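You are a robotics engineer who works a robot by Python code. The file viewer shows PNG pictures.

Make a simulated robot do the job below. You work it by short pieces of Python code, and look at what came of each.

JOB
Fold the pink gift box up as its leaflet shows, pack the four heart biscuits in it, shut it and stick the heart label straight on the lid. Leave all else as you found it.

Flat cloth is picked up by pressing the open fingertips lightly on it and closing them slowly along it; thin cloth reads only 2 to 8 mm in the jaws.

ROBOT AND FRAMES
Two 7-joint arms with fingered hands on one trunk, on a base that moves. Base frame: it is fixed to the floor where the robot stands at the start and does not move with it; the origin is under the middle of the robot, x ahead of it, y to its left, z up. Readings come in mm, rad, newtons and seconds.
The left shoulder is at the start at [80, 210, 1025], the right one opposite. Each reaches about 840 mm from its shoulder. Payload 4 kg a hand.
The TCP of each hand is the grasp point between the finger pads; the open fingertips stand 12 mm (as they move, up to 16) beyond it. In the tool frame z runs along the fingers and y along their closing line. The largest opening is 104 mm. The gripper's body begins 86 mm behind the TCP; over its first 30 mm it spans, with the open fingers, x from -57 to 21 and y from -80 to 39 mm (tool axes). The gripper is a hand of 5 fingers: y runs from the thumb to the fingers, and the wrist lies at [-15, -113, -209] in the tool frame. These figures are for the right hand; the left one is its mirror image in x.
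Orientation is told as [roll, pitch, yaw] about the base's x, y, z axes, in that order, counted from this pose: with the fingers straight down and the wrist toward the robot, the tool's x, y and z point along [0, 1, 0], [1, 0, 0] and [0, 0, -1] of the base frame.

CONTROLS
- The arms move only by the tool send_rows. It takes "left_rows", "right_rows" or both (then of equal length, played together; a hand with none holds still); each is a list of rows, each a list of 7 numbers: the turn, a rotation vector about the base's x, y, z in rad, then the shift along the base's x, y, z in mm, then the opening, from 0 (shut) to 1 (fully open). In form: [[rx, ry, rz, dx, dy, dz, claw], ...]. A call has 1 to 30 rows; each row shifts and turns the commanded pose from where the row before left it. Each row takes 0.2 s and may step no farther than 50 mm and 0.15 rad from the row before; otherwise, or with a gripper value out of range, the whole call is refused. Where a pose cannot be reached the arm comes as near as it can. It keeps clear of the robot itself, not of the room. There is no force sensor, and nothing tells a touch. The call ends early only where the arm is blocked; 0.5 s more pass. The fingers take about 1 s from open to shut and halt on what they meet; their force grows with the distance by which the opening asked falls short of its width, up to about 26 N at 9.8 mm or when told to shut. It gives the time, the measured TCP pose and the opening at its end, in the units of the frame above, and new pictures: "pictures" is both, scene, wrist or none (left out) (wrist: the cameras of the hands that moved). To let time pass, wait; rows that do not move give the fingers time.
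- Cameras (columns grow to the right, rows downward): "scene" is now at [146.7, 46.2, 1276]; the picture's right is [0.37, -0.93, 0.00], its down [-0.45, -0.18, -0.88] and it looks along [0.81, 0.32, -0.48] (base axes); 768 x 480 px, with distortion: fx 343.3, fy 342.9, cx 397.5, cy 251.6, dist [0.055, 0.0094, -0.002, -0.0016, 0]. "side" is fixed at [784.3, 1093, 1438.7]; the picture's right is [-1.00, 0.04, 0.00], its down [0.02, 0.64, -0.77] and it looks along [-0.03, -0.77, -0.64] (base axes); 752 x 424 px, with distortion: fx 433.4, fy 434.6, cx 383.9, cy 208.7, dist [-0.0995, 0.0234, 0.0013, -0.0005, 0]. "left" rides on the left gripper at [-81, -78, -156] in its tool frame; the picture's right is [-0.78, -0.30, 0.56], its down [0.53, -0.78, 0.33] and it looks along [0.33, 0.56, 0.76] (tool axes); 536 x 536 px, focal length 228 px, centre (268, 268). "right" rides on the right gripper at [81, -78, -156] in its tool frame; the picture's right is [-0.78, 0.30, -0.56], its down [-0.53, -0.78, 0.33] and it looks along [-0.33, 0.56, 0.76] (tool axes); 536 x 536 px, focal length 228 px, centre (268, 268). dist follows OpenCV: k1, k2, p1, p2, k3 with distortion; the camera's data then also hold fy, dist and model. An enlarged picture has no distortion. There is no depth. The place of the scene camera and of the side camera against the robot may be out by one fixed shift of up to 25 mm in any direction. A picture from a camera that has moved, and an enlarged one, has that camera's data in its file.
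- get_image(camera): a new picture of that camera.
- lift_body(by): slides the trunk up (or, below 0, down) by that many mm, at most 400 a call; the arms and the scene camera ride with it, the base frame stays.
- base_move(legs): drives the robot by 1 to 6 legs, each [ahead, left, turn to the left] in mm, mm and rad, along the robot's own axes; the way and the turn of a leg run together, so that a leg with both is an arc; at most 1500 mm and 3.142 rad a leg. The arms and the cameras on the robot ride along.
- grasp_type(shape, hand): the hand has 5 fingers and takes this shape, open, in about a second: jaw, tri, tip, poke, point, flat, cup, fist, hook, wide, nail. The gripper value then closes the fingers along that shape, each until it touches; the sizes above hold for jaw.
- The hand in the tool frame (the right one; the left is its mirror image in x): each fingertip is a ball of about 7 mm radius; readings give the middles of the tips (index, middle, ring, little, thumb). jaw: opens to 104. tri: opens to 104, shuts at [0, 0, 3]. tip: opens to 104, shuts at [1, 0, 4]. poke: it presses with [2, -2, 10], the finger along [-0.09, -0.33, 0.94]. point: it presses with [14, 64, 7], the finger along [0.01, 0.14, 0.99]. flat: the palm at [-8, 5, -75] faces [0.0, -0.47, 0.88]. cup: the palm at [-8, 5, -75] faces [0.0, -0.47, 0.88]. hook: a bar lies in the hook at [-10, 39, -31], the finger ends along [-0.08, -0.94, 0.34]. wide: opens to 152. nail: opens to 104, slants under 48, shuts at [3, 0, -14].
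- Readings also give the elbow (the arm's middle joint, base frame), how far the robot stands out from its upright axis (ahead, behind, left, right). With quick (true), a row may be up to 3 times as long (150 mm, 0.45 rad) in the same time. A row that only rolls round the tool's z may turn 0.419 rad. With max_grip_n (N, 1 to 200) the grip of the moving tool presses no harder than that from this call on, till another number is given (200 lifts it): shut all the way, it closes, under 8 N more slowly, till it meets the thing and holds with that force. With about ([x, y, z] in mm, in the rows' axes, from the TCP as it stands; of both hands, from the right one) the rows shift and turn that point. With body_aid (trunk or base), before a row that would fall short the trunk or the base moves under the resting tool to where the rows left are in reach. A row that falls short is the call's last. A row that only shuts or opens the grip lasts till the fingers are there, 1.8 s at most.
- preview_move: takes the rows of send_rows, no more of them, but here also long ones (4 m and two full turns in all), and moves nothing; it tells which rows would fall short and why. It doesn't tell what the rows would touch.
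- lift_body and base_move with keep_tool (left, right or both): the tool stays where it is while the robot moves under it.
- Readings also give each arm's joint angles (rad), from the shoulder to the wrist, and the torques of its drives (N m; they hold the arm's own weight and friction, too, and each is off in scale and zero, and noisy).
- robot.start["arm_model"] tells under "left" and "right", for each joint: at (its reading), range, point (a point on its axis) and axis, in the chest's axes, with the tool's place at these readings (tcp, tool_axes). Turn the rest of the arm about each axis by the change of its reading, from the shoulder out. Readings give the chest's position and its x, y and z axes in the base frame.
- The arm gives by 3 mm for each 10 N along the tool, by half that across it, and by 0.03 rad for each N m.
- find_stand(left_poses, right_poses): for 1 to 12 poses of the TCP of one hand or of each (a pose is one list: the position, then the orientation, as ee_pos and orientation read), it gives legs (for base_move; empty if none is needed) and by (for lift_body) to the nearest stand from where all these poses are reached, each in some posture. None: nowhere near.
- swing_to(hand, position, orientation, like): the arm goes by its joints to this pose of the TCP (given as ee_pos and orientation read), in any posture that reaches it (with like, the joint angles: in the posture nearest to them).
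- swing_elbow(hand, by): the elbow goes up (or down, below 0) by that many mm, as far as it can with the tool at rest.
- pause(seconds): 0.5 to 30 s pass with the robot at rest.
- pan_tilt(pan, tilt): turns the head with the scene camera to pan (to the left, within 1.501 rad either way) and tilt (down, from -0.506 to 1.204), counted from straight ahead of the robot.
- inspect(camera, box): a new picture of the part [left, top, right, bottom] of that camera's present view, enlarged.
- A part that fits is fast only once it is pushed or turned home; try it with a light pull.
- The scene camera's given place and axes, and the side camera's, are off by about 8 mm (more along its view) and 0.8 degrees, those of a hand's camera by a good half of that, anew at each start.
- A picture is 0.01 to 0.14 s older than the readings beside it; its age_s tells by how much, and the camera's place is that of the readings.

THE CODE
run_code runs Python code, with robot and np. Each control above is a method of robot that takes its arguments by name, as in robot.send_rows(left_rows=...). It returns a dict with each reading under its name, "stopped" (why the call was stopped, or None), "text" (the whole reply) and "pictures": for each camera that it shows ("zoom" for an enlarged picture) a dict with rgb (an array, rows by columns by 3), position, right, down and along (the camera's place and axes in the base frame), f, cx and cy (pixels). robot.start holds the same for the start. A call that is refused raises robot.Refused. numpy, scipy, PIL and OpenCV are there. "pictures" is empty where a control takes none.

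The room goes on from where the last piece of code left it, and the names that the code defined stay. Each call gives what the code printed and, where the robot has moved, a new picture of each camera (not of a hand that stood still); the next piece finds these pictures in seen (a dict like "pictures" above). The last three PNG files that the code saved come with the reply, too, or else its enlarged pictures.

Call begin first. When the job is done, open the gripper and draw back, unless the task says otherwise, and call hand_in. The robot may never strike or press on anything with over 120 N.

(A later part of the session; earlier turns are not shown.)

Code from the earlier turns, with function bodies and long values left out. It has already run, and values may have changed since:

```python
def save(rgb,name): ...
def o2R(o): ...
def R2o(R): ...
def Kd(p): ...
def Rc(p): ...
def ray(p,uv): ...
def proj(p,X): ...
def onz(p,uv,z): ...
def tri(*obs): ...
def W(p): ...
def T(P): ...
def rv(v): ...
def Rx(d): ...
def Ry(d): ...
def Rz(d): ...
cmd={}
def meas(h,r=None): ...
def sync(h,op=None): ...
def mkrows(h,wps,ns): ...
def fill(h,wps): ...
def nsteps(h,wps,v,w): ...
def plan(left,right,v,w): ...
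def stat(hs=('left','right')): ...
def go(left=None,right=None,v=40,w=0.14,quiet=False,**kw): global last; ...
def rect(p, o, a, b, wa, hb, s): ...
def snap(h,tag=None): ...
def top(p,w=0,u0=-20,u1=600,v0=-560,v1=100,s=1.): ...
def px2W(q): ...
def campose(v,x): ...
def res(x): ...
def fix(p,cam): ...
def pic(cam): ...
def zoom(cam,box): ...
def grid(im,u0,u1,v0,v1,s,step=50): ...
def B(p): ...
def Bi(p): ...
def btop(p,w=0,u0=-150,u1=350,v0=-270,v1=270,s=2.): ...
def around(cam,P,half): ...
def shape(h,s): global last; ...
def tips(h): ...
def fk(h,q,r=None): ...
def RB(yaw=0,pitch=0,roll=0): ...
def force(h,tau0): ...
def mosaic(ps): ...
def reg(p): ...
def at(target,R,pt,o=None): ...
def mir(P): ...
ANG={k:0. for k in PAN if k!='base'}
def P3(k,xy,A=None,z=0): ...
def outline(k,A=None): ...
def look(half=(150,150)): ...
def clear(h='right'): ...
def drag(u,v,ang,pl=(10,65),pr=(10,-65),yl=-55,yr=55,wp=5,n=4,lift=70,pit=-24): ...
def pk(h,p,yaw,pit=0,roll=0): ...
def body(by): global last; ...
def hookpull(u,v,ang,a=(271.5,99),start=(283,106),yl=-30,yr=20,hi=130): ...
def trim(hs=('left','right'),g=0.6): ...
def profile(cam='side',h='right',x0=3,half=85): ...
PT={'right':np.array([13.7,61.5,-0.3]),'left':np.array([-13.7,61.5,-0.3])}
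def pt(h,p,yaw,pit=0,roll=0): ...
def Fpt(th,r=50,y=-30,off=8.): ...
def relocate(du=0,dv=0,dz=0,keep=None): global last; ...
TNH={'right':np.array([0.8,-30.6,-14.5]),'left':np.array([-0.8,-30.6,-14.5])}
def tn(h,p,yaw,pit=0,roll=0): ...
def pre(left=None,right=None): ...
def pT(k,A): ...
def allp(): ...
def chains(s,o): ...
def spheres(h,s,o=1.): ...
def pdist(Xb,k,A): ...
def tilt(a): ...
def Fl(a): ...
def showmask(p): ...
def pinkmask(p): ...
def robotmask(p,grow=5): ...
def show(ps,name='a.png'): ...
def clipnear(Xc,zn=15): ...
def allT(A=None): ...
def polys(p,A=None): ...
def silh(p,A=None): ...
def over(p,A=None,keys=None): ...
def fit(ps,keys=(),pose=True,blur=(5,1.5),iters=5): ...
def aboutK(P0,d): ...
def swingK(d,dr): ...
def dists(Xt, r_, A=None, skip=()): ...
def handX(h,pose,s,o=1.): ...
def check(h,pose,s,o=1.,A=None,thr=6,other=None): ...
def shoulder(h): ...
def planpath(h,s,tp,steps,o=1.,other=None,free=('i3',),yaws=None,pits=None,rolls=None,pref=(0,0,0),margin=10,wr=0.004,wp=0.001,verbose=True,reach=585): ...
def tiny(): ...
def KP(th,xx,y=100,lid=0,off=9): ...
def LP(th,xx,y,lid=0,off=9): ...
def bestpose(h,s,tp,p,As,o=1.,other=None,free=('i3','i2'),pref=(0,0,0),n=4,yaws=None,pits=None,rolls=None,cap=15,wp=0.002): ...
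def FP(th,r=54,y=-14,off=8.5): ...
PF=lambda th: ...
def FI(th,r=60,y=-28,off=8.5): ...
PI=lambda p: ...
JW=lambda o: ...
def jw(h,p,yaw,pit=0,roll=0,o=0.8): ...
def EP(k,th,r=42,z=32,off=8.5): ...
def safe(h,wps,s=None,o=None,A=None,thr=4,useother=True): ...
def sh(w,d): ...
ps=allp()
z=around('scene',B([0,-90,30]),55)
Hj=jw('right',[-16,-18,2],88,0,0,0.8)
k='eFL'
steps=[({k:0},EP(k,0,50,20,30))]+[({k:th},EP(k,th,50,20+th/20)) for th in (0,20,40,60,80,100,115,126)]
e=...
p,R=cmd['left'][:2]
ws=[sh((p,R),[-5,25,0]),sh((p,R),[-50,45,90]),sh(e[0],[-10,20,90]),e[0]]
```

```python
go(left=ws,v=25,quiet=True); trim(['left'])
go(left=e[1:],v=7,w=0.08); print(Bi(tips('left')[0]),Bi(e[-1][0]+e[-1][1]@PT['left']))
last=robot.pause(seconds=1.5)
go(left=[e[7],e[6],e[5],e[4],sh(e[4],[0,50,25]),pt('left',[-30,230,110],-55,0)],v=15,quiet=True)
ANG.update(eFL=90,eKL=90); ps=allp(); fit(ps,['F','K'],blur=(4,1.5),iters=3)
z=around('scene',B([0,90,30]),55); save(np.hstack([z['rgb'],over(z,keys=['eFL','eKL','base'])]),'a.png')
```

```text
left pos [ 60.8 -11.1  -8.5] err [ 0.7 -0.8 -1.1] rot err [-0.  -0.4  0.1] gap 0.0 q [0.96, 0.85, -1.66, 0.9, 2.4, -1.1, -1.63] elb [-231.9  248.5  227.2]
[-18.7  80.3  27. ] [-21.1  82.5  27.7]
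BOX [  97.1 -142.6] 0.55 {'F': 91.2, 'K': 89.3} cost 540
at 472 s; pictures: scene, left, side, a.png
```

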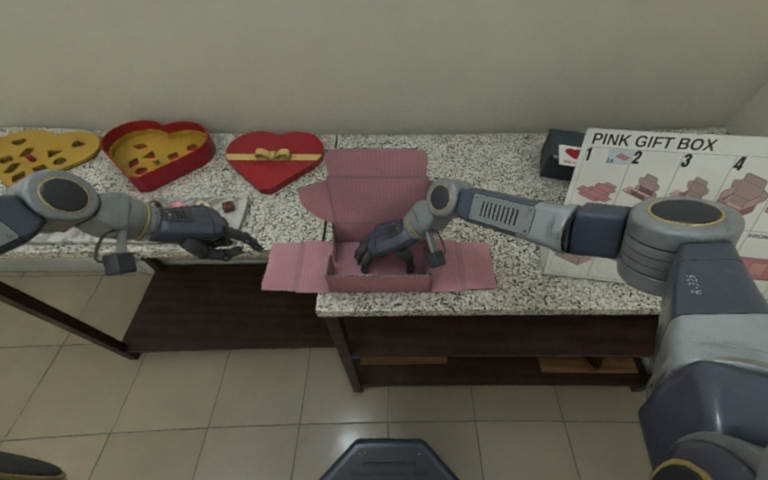

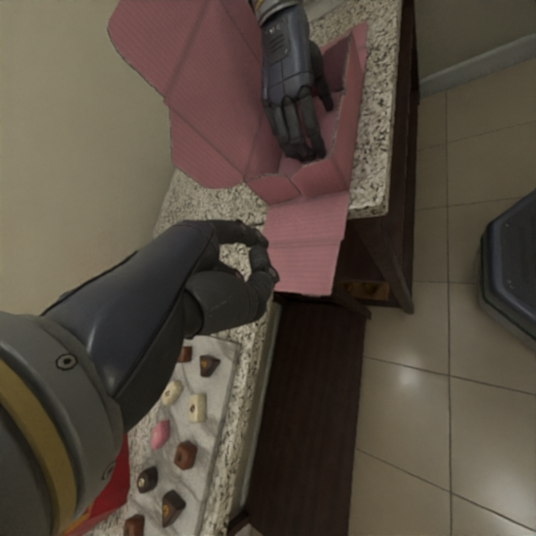

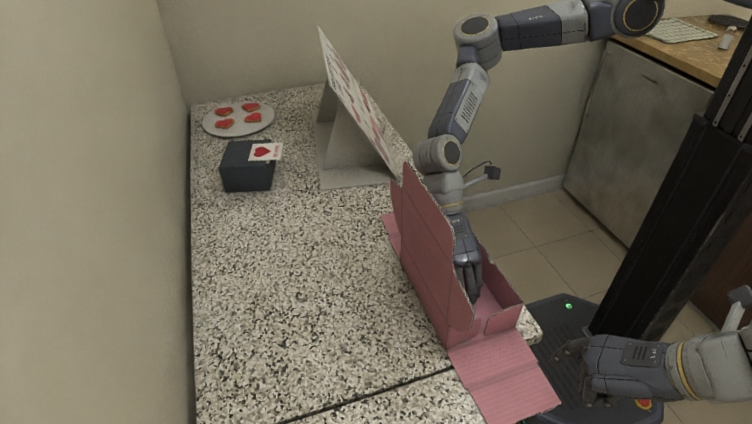

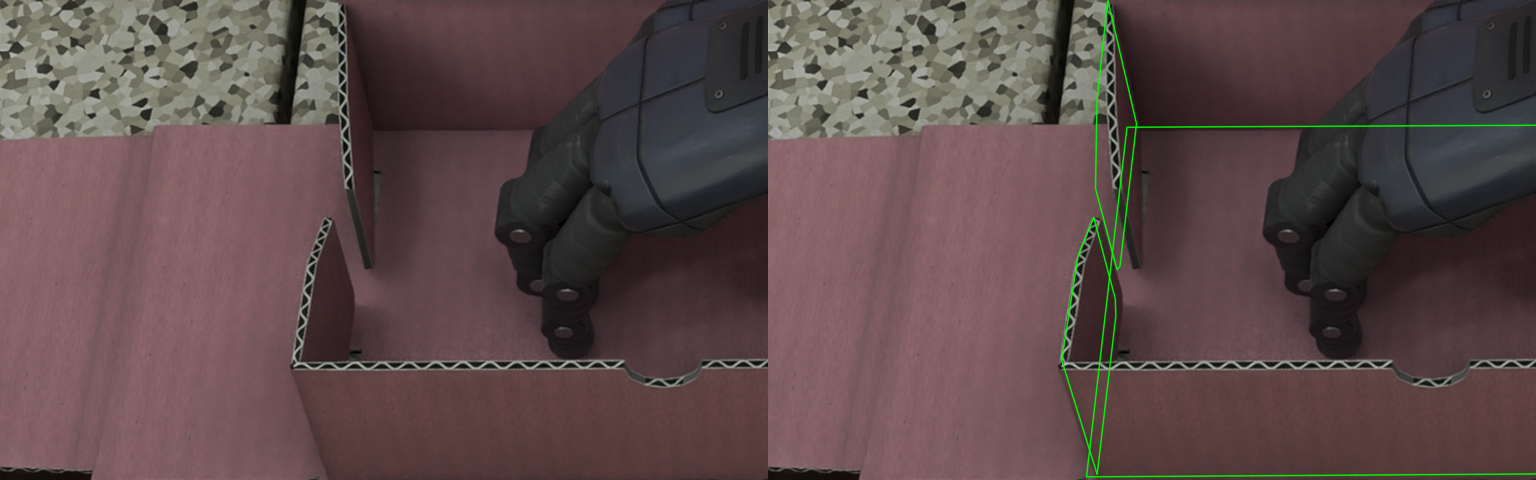

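```python
ANG.update(eFL=91,eKL=97)
Hj=jw('right',[-16,-40,2],88,-6,0,0.62)
print(check('right',Hj[:2],'jaw',0.62,A={'oL':90,'bL':50,'iL':50},thr=12))
go(right=[sh(cmd['right'],[0,0,20]),sh(Hj,[0,0,20])+(0.62,)],v=12,quiet=True); last=robot.pause(seconds=0.5); trim(['right']); go(right=[Hj],v=8); print(Bi(tips('right')[1]),Bi(tips('right')[4]))
shape('left','nail'); go(left=[(None,None,0.44)],quiet=True)
def SP(S,o_,f_,r=52,xx=-20,off=8.5):
    s=1 if S=='L' else -1; A={'o'+S:o_,'b'+S:f_/2,'i'+S:f_/2}; return A,P3('i'+S,(xx,s*(185+r)),A,-off)
steps=[({},SP('L',0,0,90,off=13)[1]),({},SP('L',0,0,53,off=13)[1])]+[SP('L',a,b,53 if b<30 else 50) for a,b in ((4,6),(15,14),(30,18),(45,20),(60,22),(75,24),(90,26),(90,45),(90,65),(90,85))]
e=planpath('left','nail',TNH['left'],steps,other=(Hj[:2],'jaw',0.62),free=('t3',),pref=(-80,-28,0),yaws=-np.arange(40,111,10),pits=np.arange(-60,11,10),rolls=np.arange(-30,31,10),margin=7)
ws=[sh(e[0],[-10,10,80]),e[0]]
safe('left',ws); pre(left=ws+e[1:]); tiny()
```

```text
t3-base:-8 m3-base:-5 i3-base:-4 t1-eFR:1 t2-eFR:3 t3-eFR:6 t3-table:-8 m3-table:-2 i3-table:-1
right pos [  83.1 -182.3   16.4] err [ 1.6  0.8 11.4] rot err [-1.3  0.3 -0.4] gap 64.3 q [0.46, 1.19, -1.8, 1.08, 2.07, -0.81, -1.25] elb [-106.4 -514.   318.6]
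[-1.3 -0.6 15.8] [-17.  -80.4  11.4]
{} [-20. 275. -12.] [-80. -30.   0.] 
{} [-20. 238. -12.] [-80. -40.   0.] t3-iL:4
{'oL': 4, 'bL': 3, 'iL': 3} [-20. 238.   8.] [-80. -40.   0.] t3-iL:-0
{'oL': 15, 'bL': 7, 'iL': 7} [-20. 233.  40.] [-80. -30.   0.] t3-iL:-0
{'oL': 30, 'bL': 9, 'iL': 9} [-20. 216.  74.] [-80. -30.   0.] t3-iL:-0
{'oL': 45, 'bL': 10, 'iL': 10} [-20. 192. 101.] [-80. -30.   0.] t3-iL:-0
{'oL': 60, 'bL': 11, 'iL': 11} [-20. 161. 120.] [-80. -30.   0.] t3-iL:-0
{'oL': 75, 'bL': 12, 'iL': 12} [-20. 127. 129.] [-80. -30.   0.] t3-iL:-0
{'oL': 90, 'bL': 13, 'iL': 13} [-20.  91. 129.] [-80. -30.   0.] t3-iL:-0
{'oL': 90, 'bL': 22, 'iL': 22} [-20.  76. 119.] [-70. -20.   0.] t3-iL:-0
{'oL': 90, 'bL': 32, 'iL': 32} [-20.  63. 106.] [-60. -10.   0.] t3-iL:-0 i2-OTHER palm:22
{'oL': 90, 'bL': 42, 'iL': 42} [-20.  55.  89.] [-40.   0.   0.] t3-iL:-0 i2-OTHER l1:14
safe left []
['every row is in reach']
at 478 s; pictures: scene, right, left, side, t.png
```

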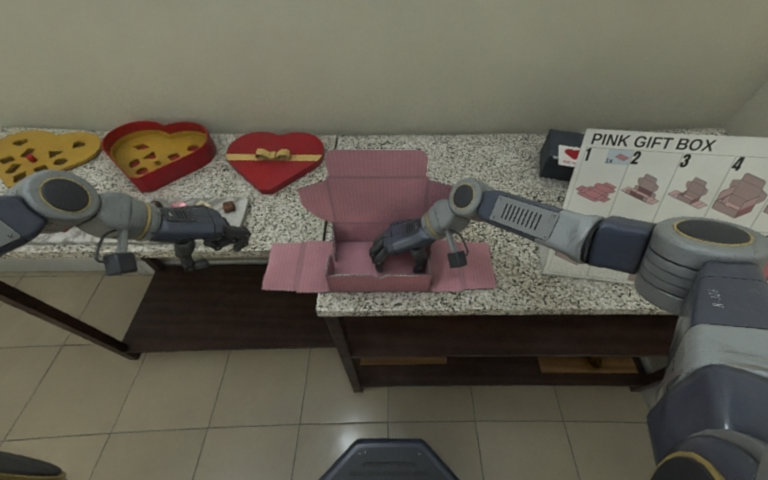

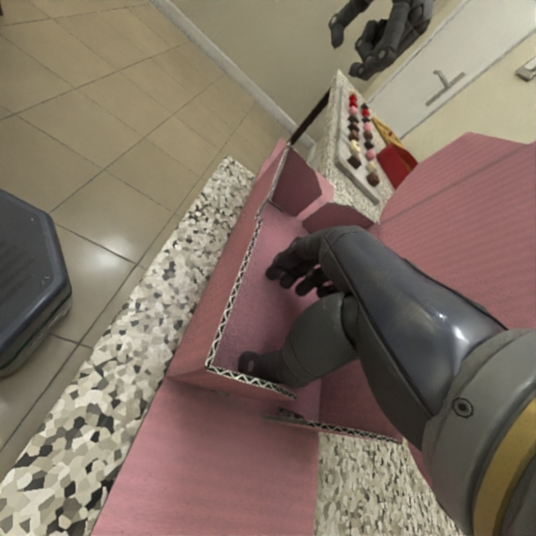

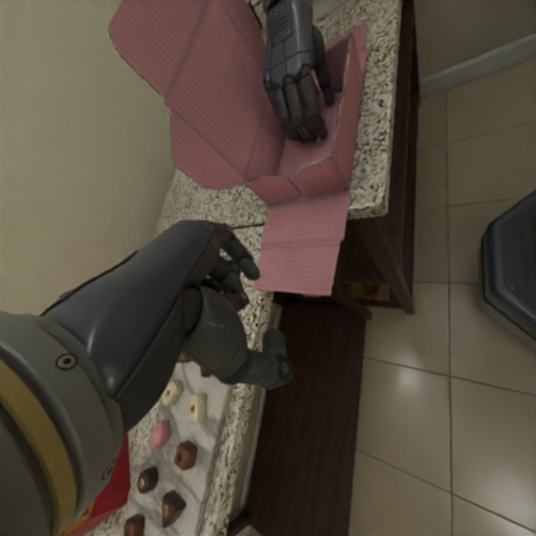

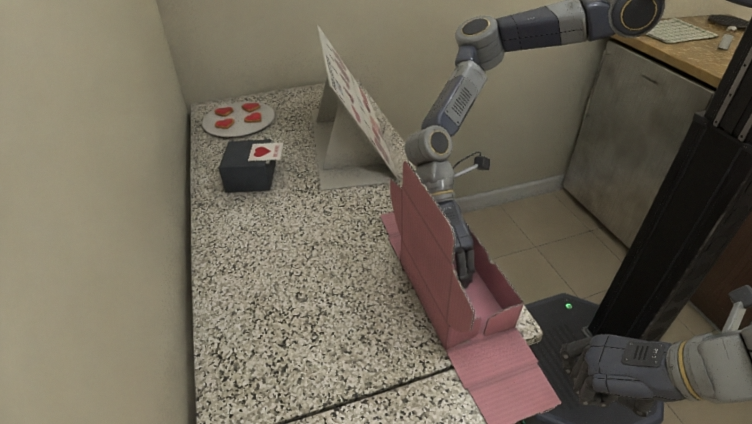

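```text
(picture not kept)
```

```python
Hj=jw('right',[-16,-36,2],88,3,0,0.62)
go(right=[sh(Hj,[0,0,14])],v=6,w=0.05,quiet=True); go(right=[Hj],v=6); print(Bi(tips('right')[0]),Bi(tips('right')[1]),Bi(tips('right')[4]))
go(left=ws,v=25,quiet=True); trim(['left'])
go(left=e[1:6],v=8,w=0.08); print(Bi(tips('left')[4]))
ANG.update(oL=45,bL=10,iL=10); ps=allp(); fit(ps,['oL','iL','brx','bz'],blur=(6,2),iters=3); show(ps)
```

```text
right pos [  81.4 -177.4   15.2] err [-0.1  1.2 10.2] rot err [ 2.   0.3 -0.2] gap 63.4 q [0.38, 1.26, -1.86, 1.09, 2.02, -0.8, -1.12] elb [ -90.2 -496.9  338.5]
[-20.2   2.1  11.1] [-4.4  3.3 11.9] [-17.4 -74.8  12.6]
left pos [ 82.1  16.  102.7] err [-0.1  0.1 -0.8] rot err [-0.2 -0.2 -0. ] gap 45.0 q [1.03, 1.0, -1.48, 1.15, 2.21, -1.22, -1.6] elb [-232.9  275.1  261.3]
[-19.7 191.2  99.9]
BOX [  98.4 -142.9] 0.42 {'oL': 48.9, 'iL': 1.9, 'brx': -0.1, 'bz': 0.1} cost 535
at 488 s; pictures: scene, right, left, side, a.png
```

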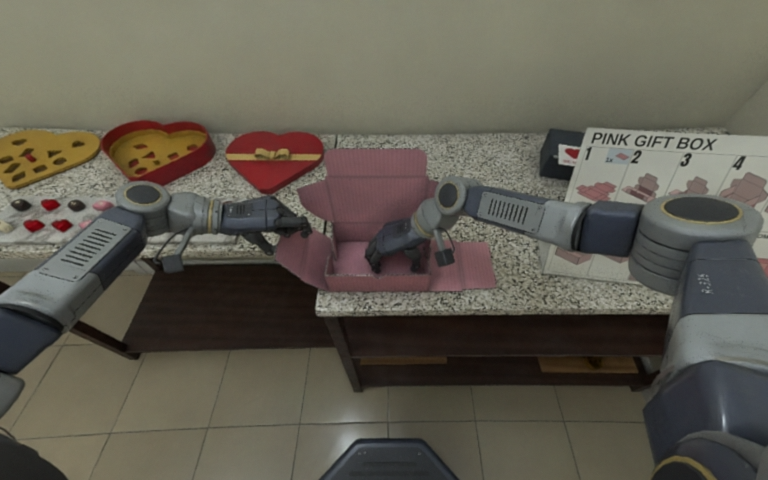

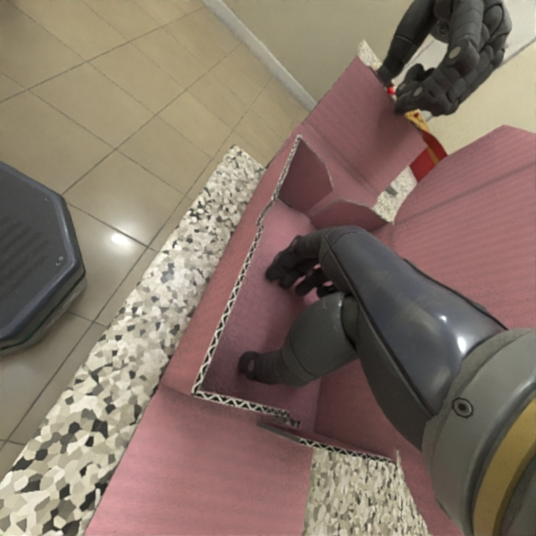

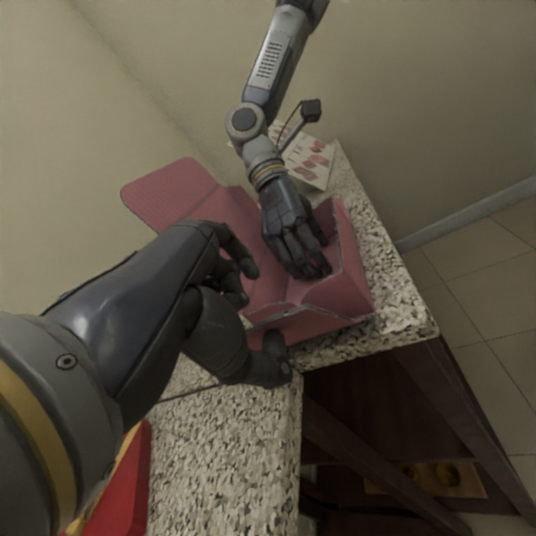

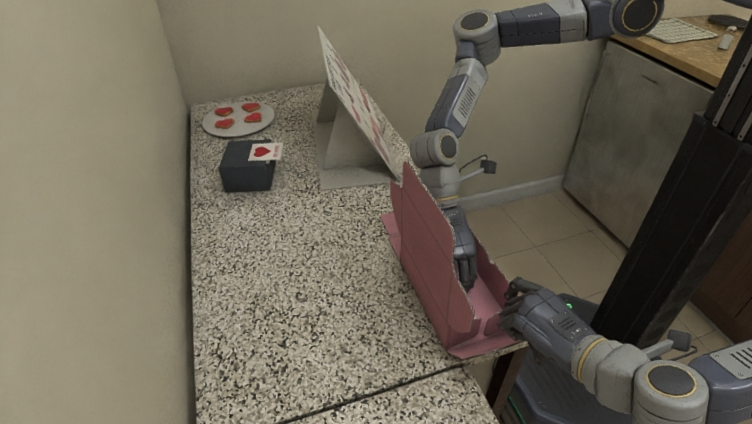

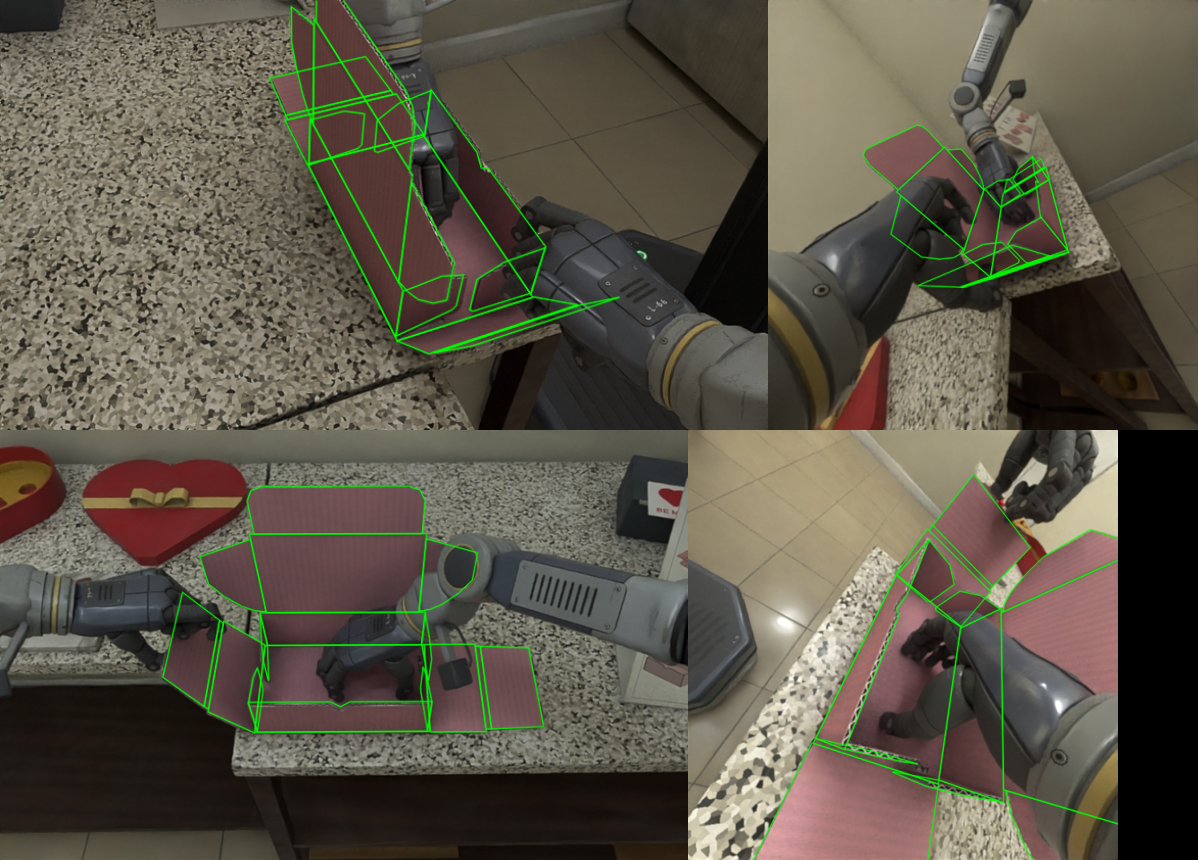

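```python
go(left=e[6:8],v=7,w=0.08,quiet=True); print(Bi(tips('left')[4]))
a=around('scene',B([20,110,80]),70)['rgb']
go(left=e[8:10],v=7,w=0.08); print(Bi(tips('left')[4]))
ANG.update(oL=90,bL=22,iL=22,brx=0,bz=0); ps=allp(); fit(ps,['oL','iL','K','lid'],blur=(6,2),iters=3); show(ps)
save(np.hstack([a,around('scene',B([20,110,80]),70)['rgb']]),'b.png')
```

```text
[-21.3 128.9 129.8]
left pos [ 89.1 -97.8 116.1] err [ 0.1 -0.1  0.5] rot err [ 0.1  0.  -0.1] gap 46.5 q [0.86, 1.15, -1.68, 1.47, 1.94, -0.68, -0.99] elb [-183.8  272.2  307.2]
[-22.   76.5 119.8]
BOX [  98.2 -143.4] 0.57 {'oL': 90.5, 'iL': 24.0, 'K': 87.5, 'lid': 1.9} cost 965
at 494 s; pictures: scene, left, side, a.png, b.png
```

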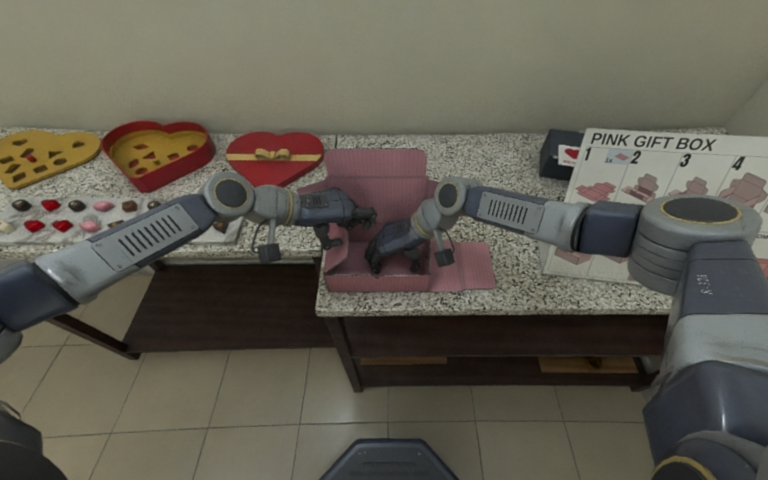

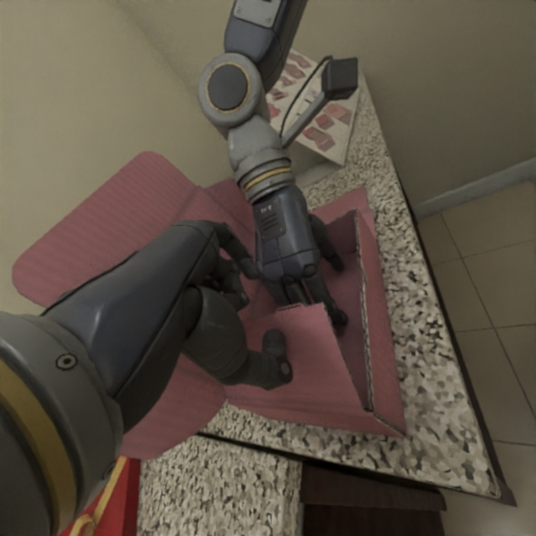

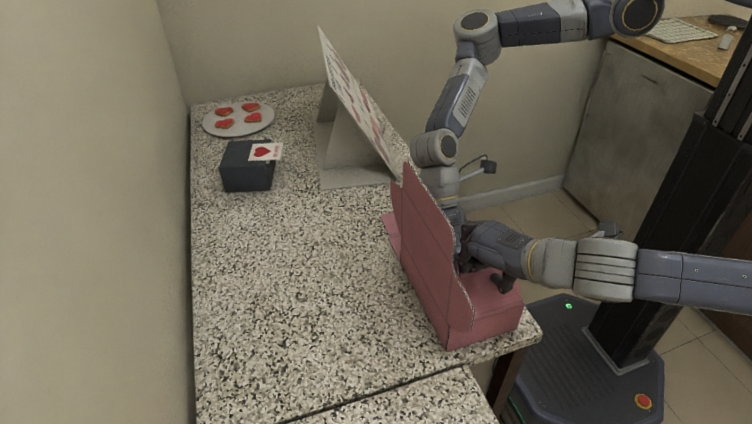

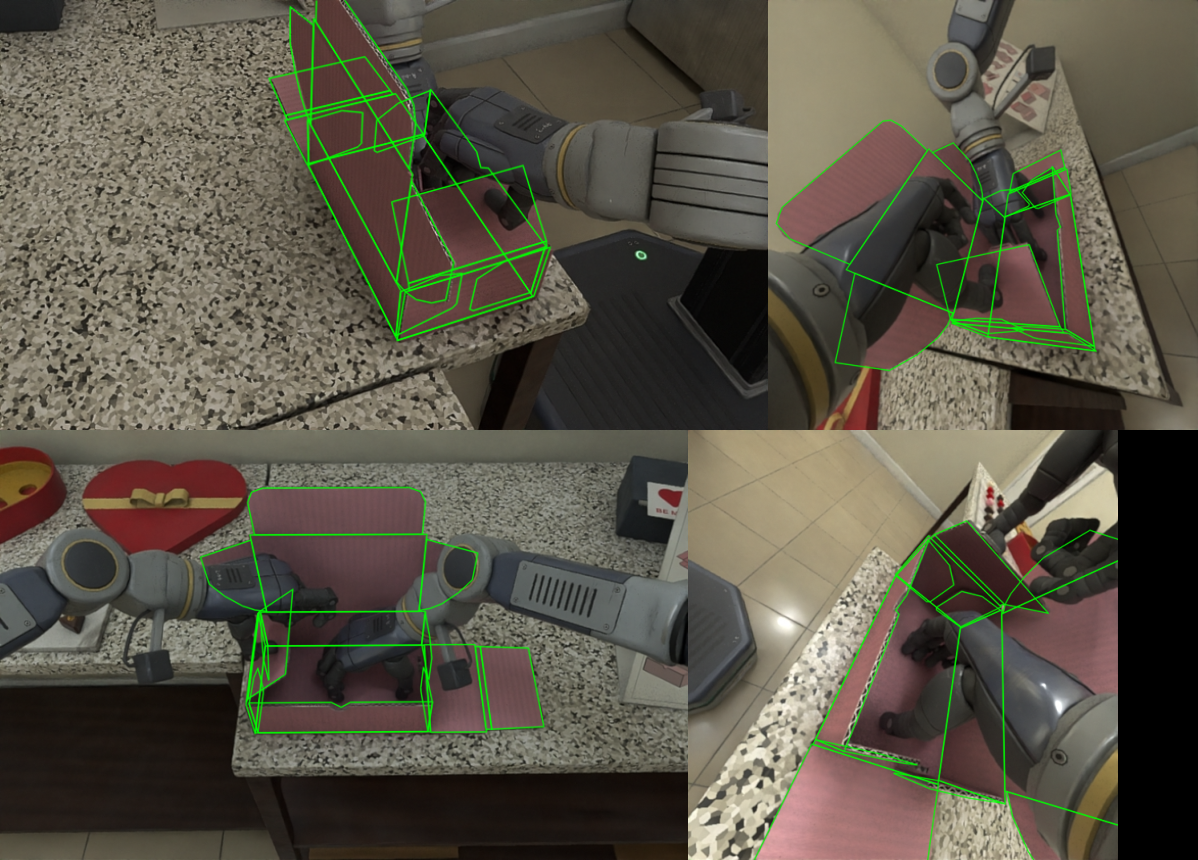

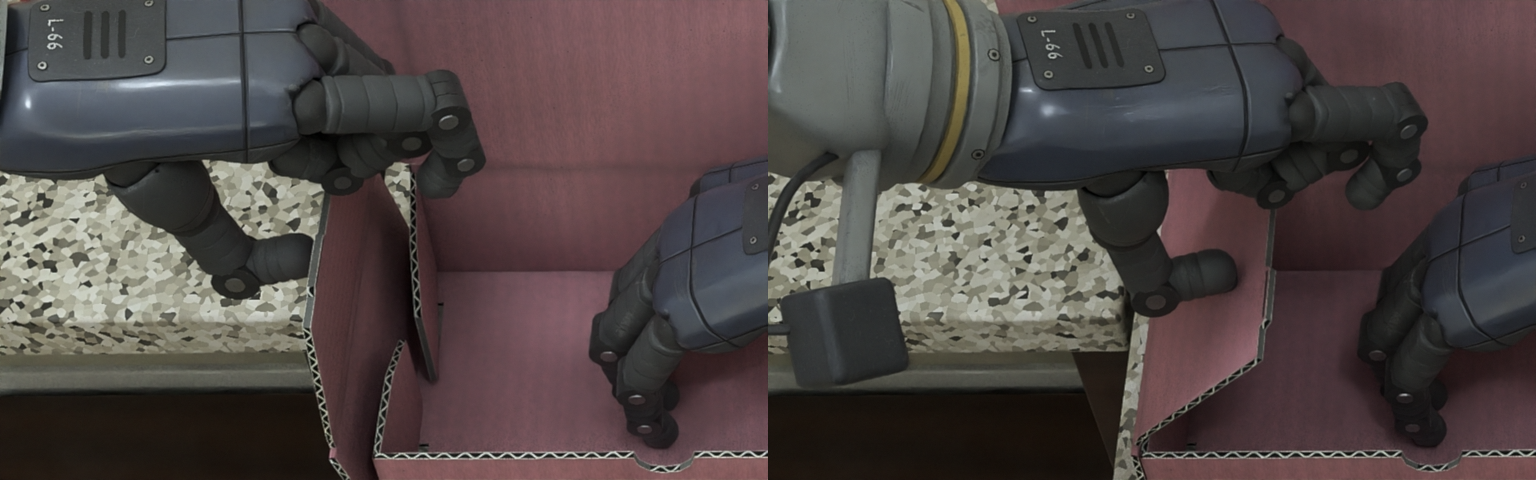

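```python
go(left=e[10:],v=6,w=0.07); print(Bi(tips('left')[4]))
last=robot.pause(seconds=6)
a=around('scene',B([-30,95,60]),45)['rgb']; b=around('right',B([-60,95,60]),60)['rgb']
back=[e[10],e[9],e[8],e[7],e[6],e[5]]
go(left=back,v=12,w=0.1,quiet=True)
ws=[sh(e[5],[0,40,15])]; go(left=ws,quiet=True)
ANG.update(oL=55,bL=20,iL=20,K=89,lid=0); ps=allp(); fit(ps,['oL','iL'],blur=(8,2),iters=4); show(ps)
save(np.hstack([a,b[:480]]),'b.png')
```

```text
left pos [ 101.1 -108.3   73.5] err [ 0.4 -1.3 -0.9] rot err [ 0.  -0.  -0.3] gap 45.4 q [0.55, 1.49, -2.0, 1.54, 1.11, -0.56, 0.61] elb [-103.   220.4  410. ]
[-20.4  53.3  88.7]
BOX [  98. -143.] 0.27 {'oL': 69.0, 'iL': 34.4} cost 733
at 508 s; pictures: scene, left, side, a.png, b.png
```

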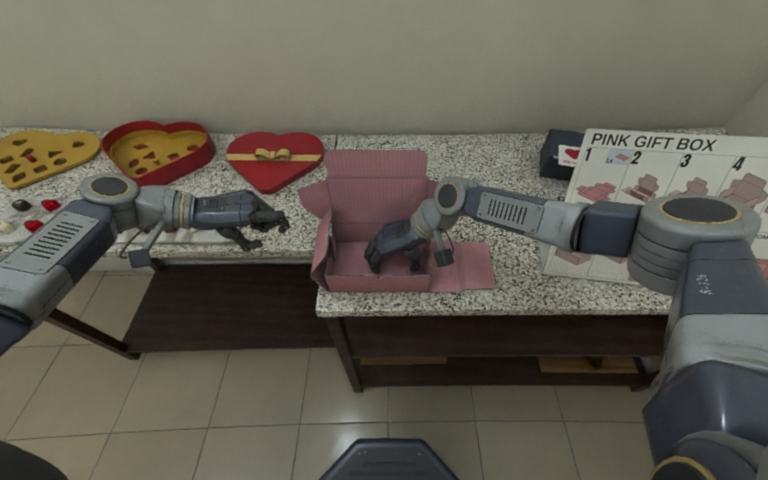

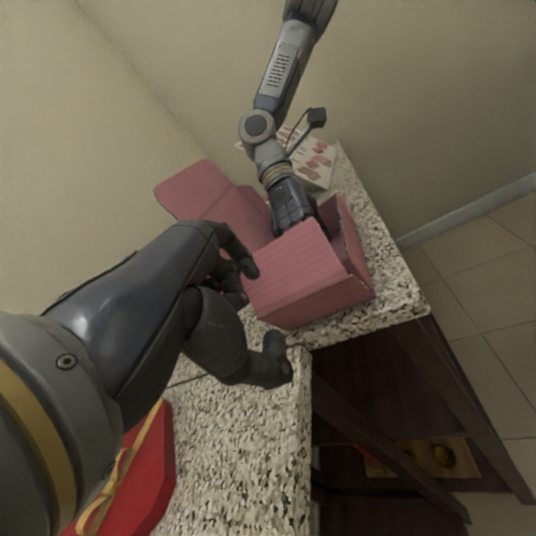

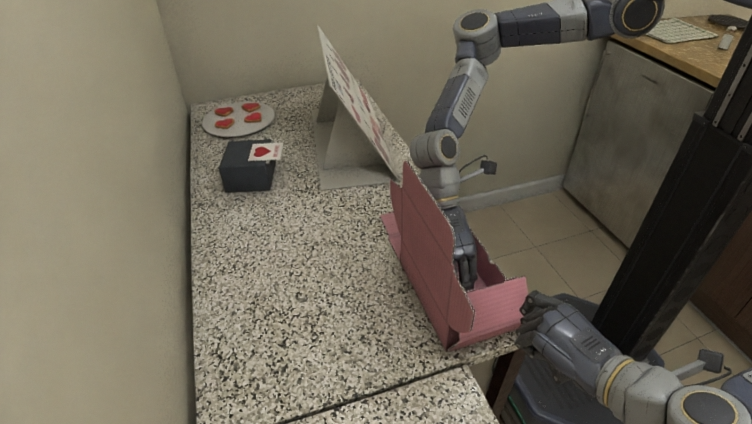

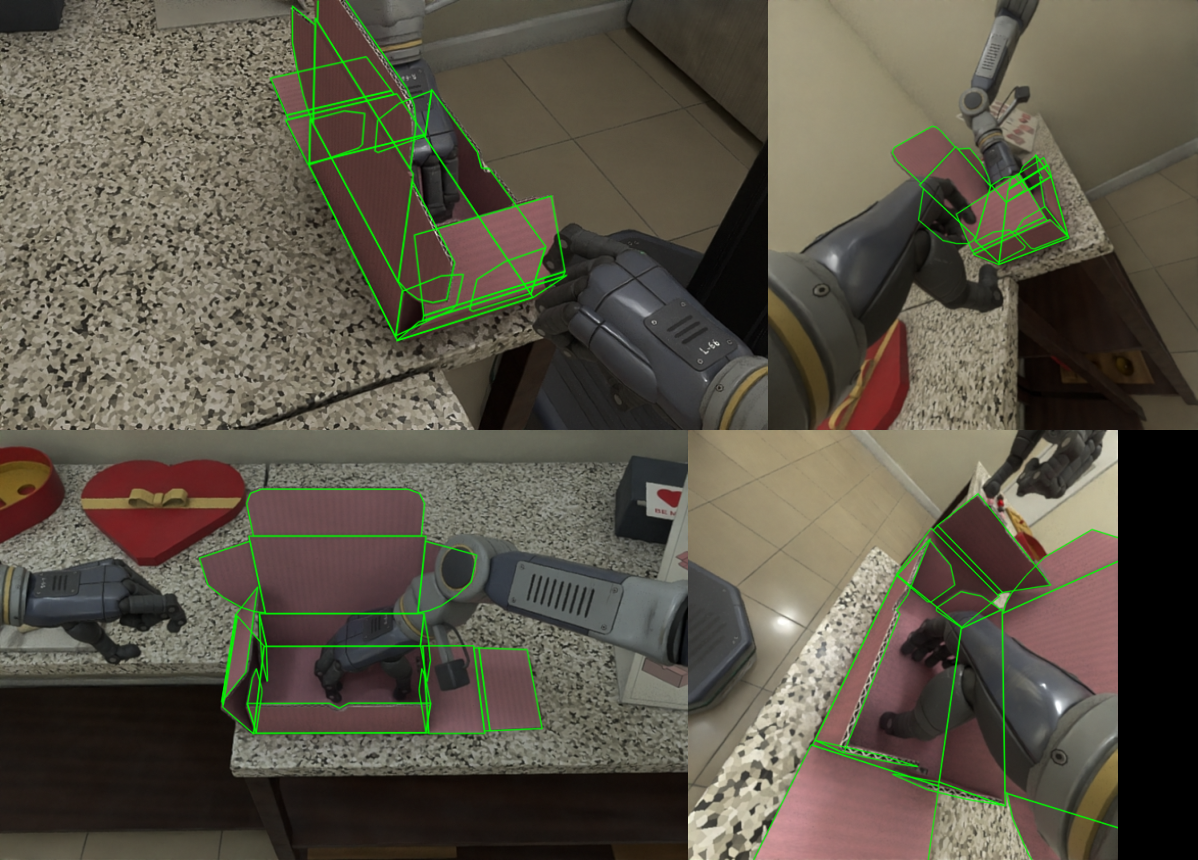

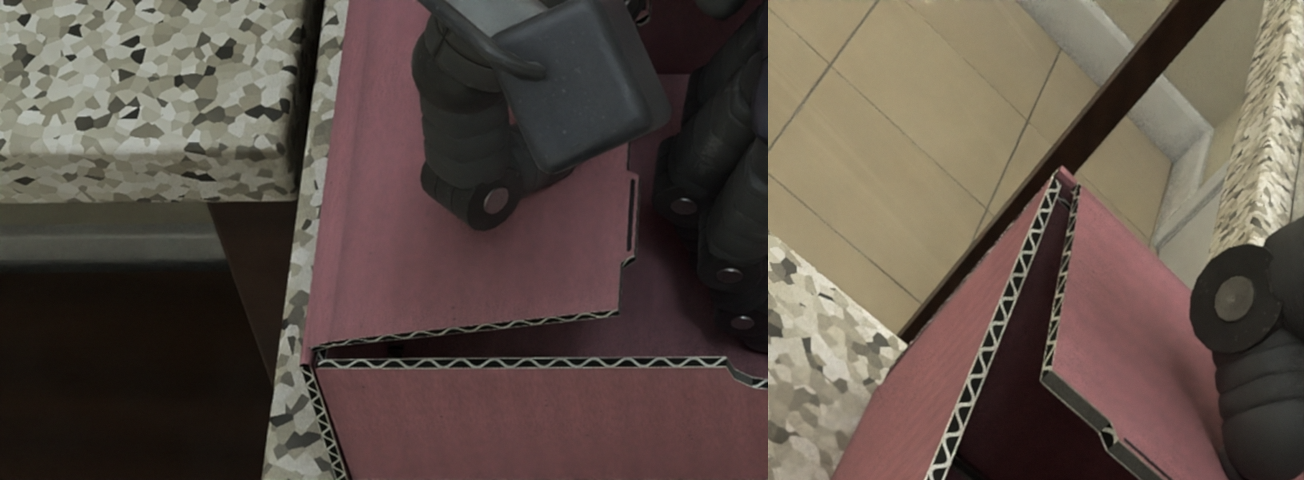

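```python
shape('left','jaw')
def pinch(h,Fp,Tb,xx,yaw=None):
    # Fp, Tb: (y,z) of finger tips and thumb tip in the box frame
    s=1 if h=='left' else -1; d=np.array(Fp)-np.array(Tb); L=np.linalg.norm(d); pit=-np.degrees(np.arctan2(d[1],-s*d[0]))
    c=(np.array(Fp)+np.array(Tb))/2; return at(B([xx,c[0],c[1]]),RB(-90*s if yaw is None else yaw,pit),[0,0,3],float(np.clip((L-14)/104,0,1)))
def rollpath(S):
    s=1 if S=='L' else -1; h='left' if S=='L' else 'right'; out=[]
    for o_,f_,r_,off,Tb in ((69,54,50,35,(200,95)),(69,54,50,9,(185,80)),(80,55,50,8.5,(165,75)),(90,62,50,8.5,(140,65)),(90,78,50,8.5,(124,58)),(90,92,50,8.5,(117.5,54)),(90,106,50,8.5,(117,50)),(90,120,50,8.5,(117,46)),(90,135,50,8.5,(117,41)),(90,150,49,8.5,(117,35)),(90,163,48,8.5,(117,30)),(90,174,48,8.5,(117,27))):
        A,P=SP(S,o_,f_,r_,off=off); out.append((A,pinch(h,P[1:],(Tb[0]*s,Tb[1]),-22)))
    return out
rp=rollpath('L')
for A,w_ in rp: print({k:round(v) for k,v in A.items()},Bi(w_[0]),round(w_[2],2),check('left',w_[:2],'jaw',w_[2],A=A,other=(Hj[:2],'jaw',0.62)))
safe('left',[sh(rp[0][1],[0,20,30])+(rp[0][1][2],),rp[0][1]]); pre(left=[w_ for A,w_ in rp]); tiny()
```

```text
{'oL': 69, 'bL': 27, 'iL': 27} [-22.  168.9 117.2] 0.6 
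{'oL': 69, 'bL': 27, 'iL': 27} [-22.  150.5 102.7] 0.66 m3-iL:-1 i3-iL:-0 r3-iL:3
{'oL': 80, 'bL': 28, 'iL': 28} [-22.  128.5  99.1] 0.7 m3-iL:-1 i3-iL:-1 r3-iL:3
{'oL': 90, 'bL': 31, 'iL': 31} [-22.  103.9  89. ] 0.7 m3-iL:-1 i3-iL:-0 r3-iL:3
{'oL': 90, 'bL': 39, 'iL': 39} [-22.   91.9  79.2] 0.6 m3-iL:-1 i3-iL:-0 r3-iL:3
{'oL': 90, 'bL': 46, 'iL': 46} [-22.   86.6  71. ] 0.54 t3-eFL:5 t3-oL:1 m3-iL:-1 i3-iL:-0 r3-iL:3
{'oL': 90, 'bL': 53, 'iL': 53} [-22.   85.6  62.6] 0.51 t3-eFL:4 t3-oL:0 m3-iL:-0 i3-iL:-0 r3-iL:3 m2-OTHER m1:23
{'oL': 90, 'bL': 60, 'iL': 60} [-22.   86.5  54.3] 0.47 t3-eFL:4 t3-oL:0 m3-iL:-0 i3-iL:0 r3-iL:3 m2-OTHER m1:17
{'oL': 90, 'bL': 68, 'iL': 68} [-22.   89.   45.6] 0.41 t3-eFL:4 t3-oL:0 m3-iL:-0 i3-iL:0 r3-iL:2 m2-OTHER m1:15
{'oL': 90, 'bL': 75, 'iL': 75} [-22.   93.4  37.8] 0.32 t3-eFL:4 t3-oL:0 m3-iL:0 i3-iL:0 r3-iL:2 m2-OTHER m1:17
{'oL': 90, 'bL': 82, 'iL': 82} [-22.   98.1  32.3] 0.23 t3-eFL:4 t3-oL:0 m3-iL:0 i3-iL:0 r3-iL:2 m1-OTHER m1:21
{'oL': 90, 'bL': 87, 'iL': 87} [-22.  102.3  28.7] 0.14 t3-eFL:4 r3-eKL:2 l3-eKL:5 t3-oL:0 m3-iL:0 i3-iL:0 r3-iL:1 m1-OTHER m1:23
safe left []
['every row is in reach']
at 509 s; pictures: scene, left, side, t.png
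```

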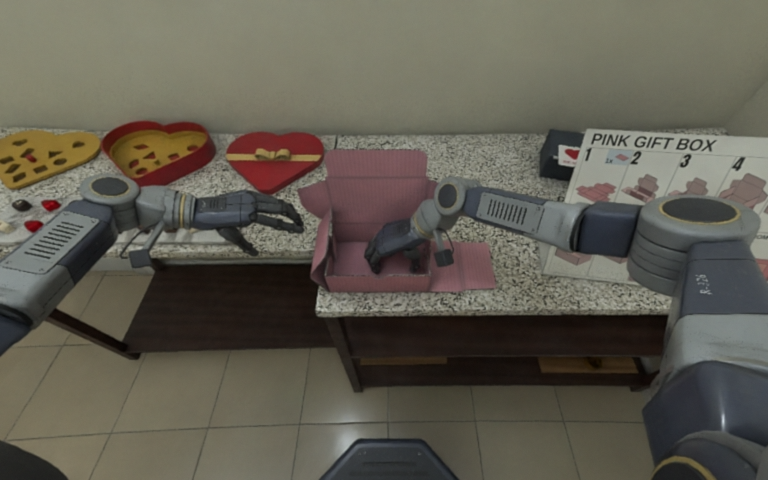

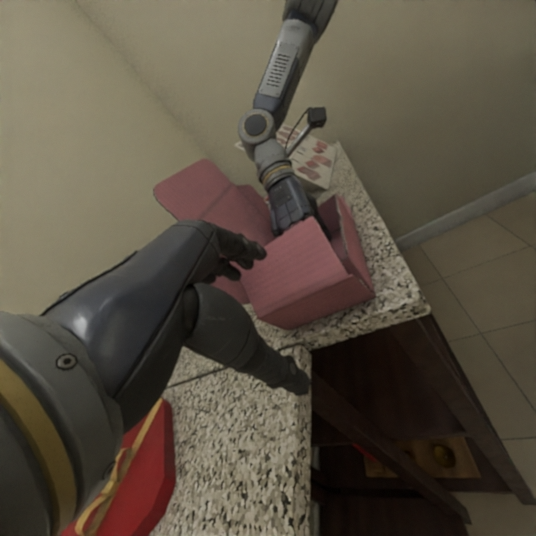

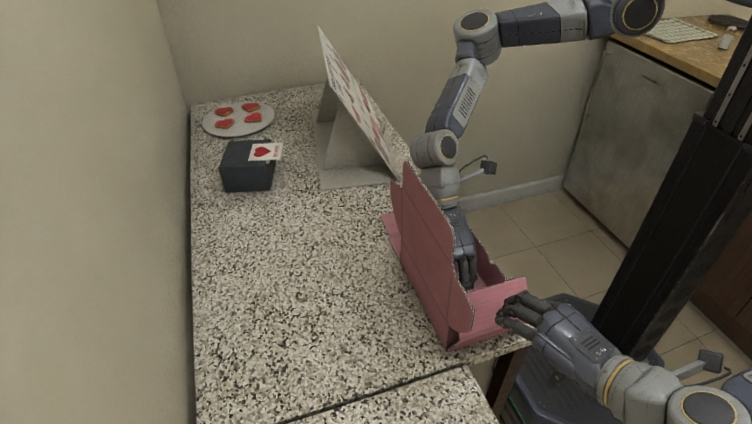

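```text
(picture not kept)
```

```python
_mk=mkrows
def mkrows(h,wps,ns):
    rows=_mk(h,wps,ns); o=cmd[h][2]
    for i,r_ in enumerate(rows):
        if abs(r_[6]-o)>=0.031 and (abs(rows[-1][6]-r_[6])>=0.031 or abs(rows[-1][6]-r_[6])<1e-9) or i==len(rows)-1: o=r_[6]
        r_[6]=float(o)
    return rows
W_=[w_ for A,w_ in rp]
go(left=[sh(W_[0],[0,20,30])+(0.66,),W_[0][:2]+(0.66,)],v=25,quiet=True); trim(['left'])
go(left=W_[1:6],v=8,w=0.08); print(Bi(tips('left')[1]),Bi(tips('left')[4]))
go(left=W_[6:8],v=6,w=0.06); print(Bi(tips('left')[1]),Bi(tips('left')[4]),Bi(tips('right')[1]))
ANG.update(oL=90,bL=60,iL=60)
a=around('scene',B([-30,90,60]),50); b=around('left',B([-60,95,50]),70)
save(np.hstack([over(a,keys=['oL','iL','F']),b['rgb'][:480]]),'b.png')
```

```text
left pos [ 74.7 -56.9  72. ] err [-0.9 -0.4  1. ] rot err [-0.  -0.2 -0.2] gap 57.3 q [0.81, 1.04, -1.56, 1.1, 2.19, -1.16, -1.6] elb [-180.7  249.   272. ]
[-12.5  53.2  83.9] [-22.4 117.8  55.1]
left pos [ 75.  -56.8  55.8] err [-0.6 -0.1  1.5] rot err [-0.2 -0.5 -0.3] gap 47.5 q [0.74, 1.15, -1.66, 1.18, 2.04, -1.03, -1.4] elb [-158.8  250.2  303.2]
[-12.4  54.   57.3] [-22.2 117.1  47.8] [-3.4  7.4  8.9]
at 515 s; pictures: scene, left, side, b.png
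```

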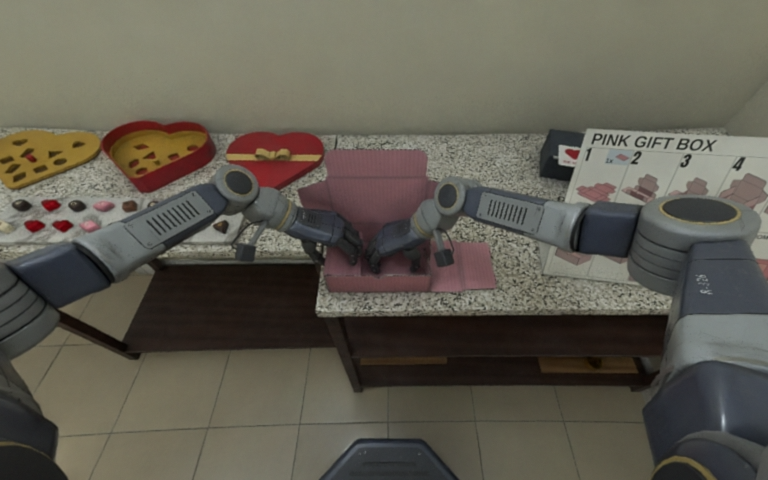

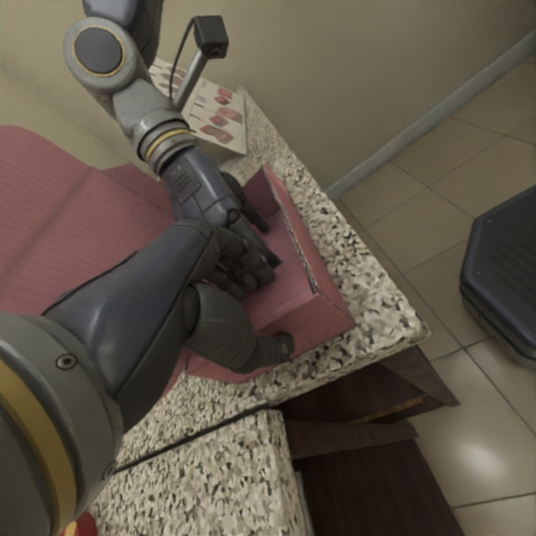

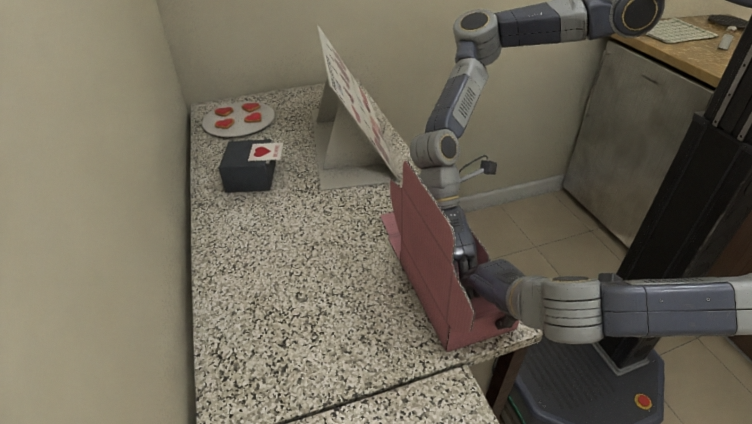

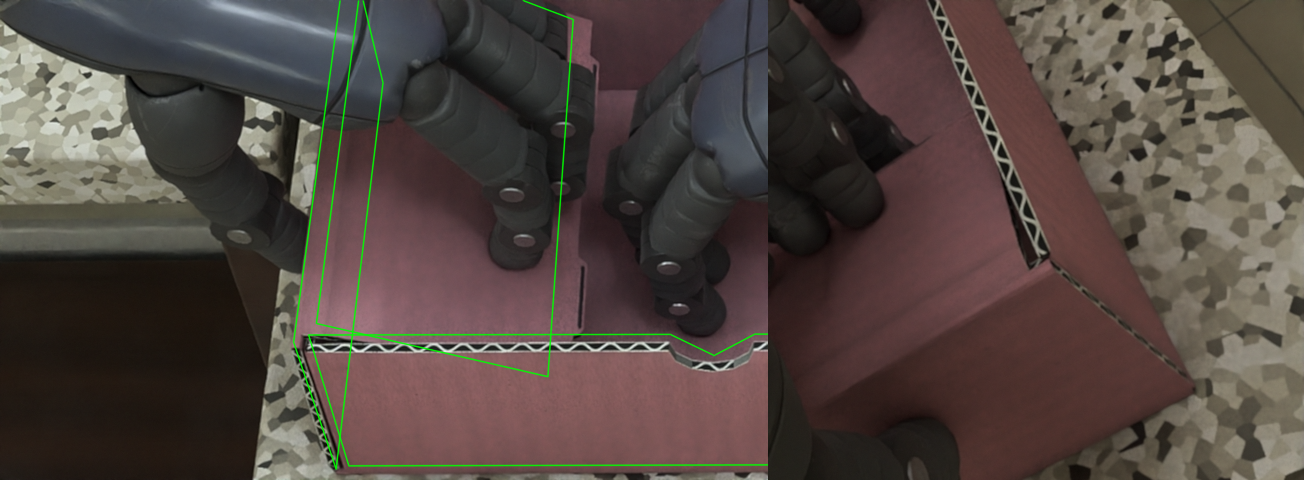

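```python
for i in (8,9,10):
    go(left=[W_[i]],v=6,w=0.06,quiet=True); print(Bi(tips('left')[0]),Bi(tips('left')[1]),Bi(tips('left')[4]),last['left_finger_gap'],round(W_[i][2]*104,1),meas('left')[0]-cmd['left'][0])
ANG.update(oL=90,bL=82,iL=81)
a=around('scene',B([-30,90,50]),50); b=around('right',B([-20,95,30]),70)
save(np.hstack([over(a,keys=['oL','iL','F']),b['rgb'][:480]]),'b.png')
```

```text
[-29.6  63.2  44.6] [-13.1  61.5  45.3] [-23.4 115.4  43.6] 41.7 42.4 [-1.6  0.3  1.4]
[-27.4  75.5  36.2] [-10.1  74.9  36.1] [-20.8 116.2  37.9] 33.8 33.1 [0.6 1.7 1.8]
[-28.1  83.6  31.5] [-11.5  82.9  32.9] [-22.1 116.8  35.8] 25.8 23.6 [-0.2  2.4  3.5]
at 518 s; pictures: scene, left, side, b.png
```

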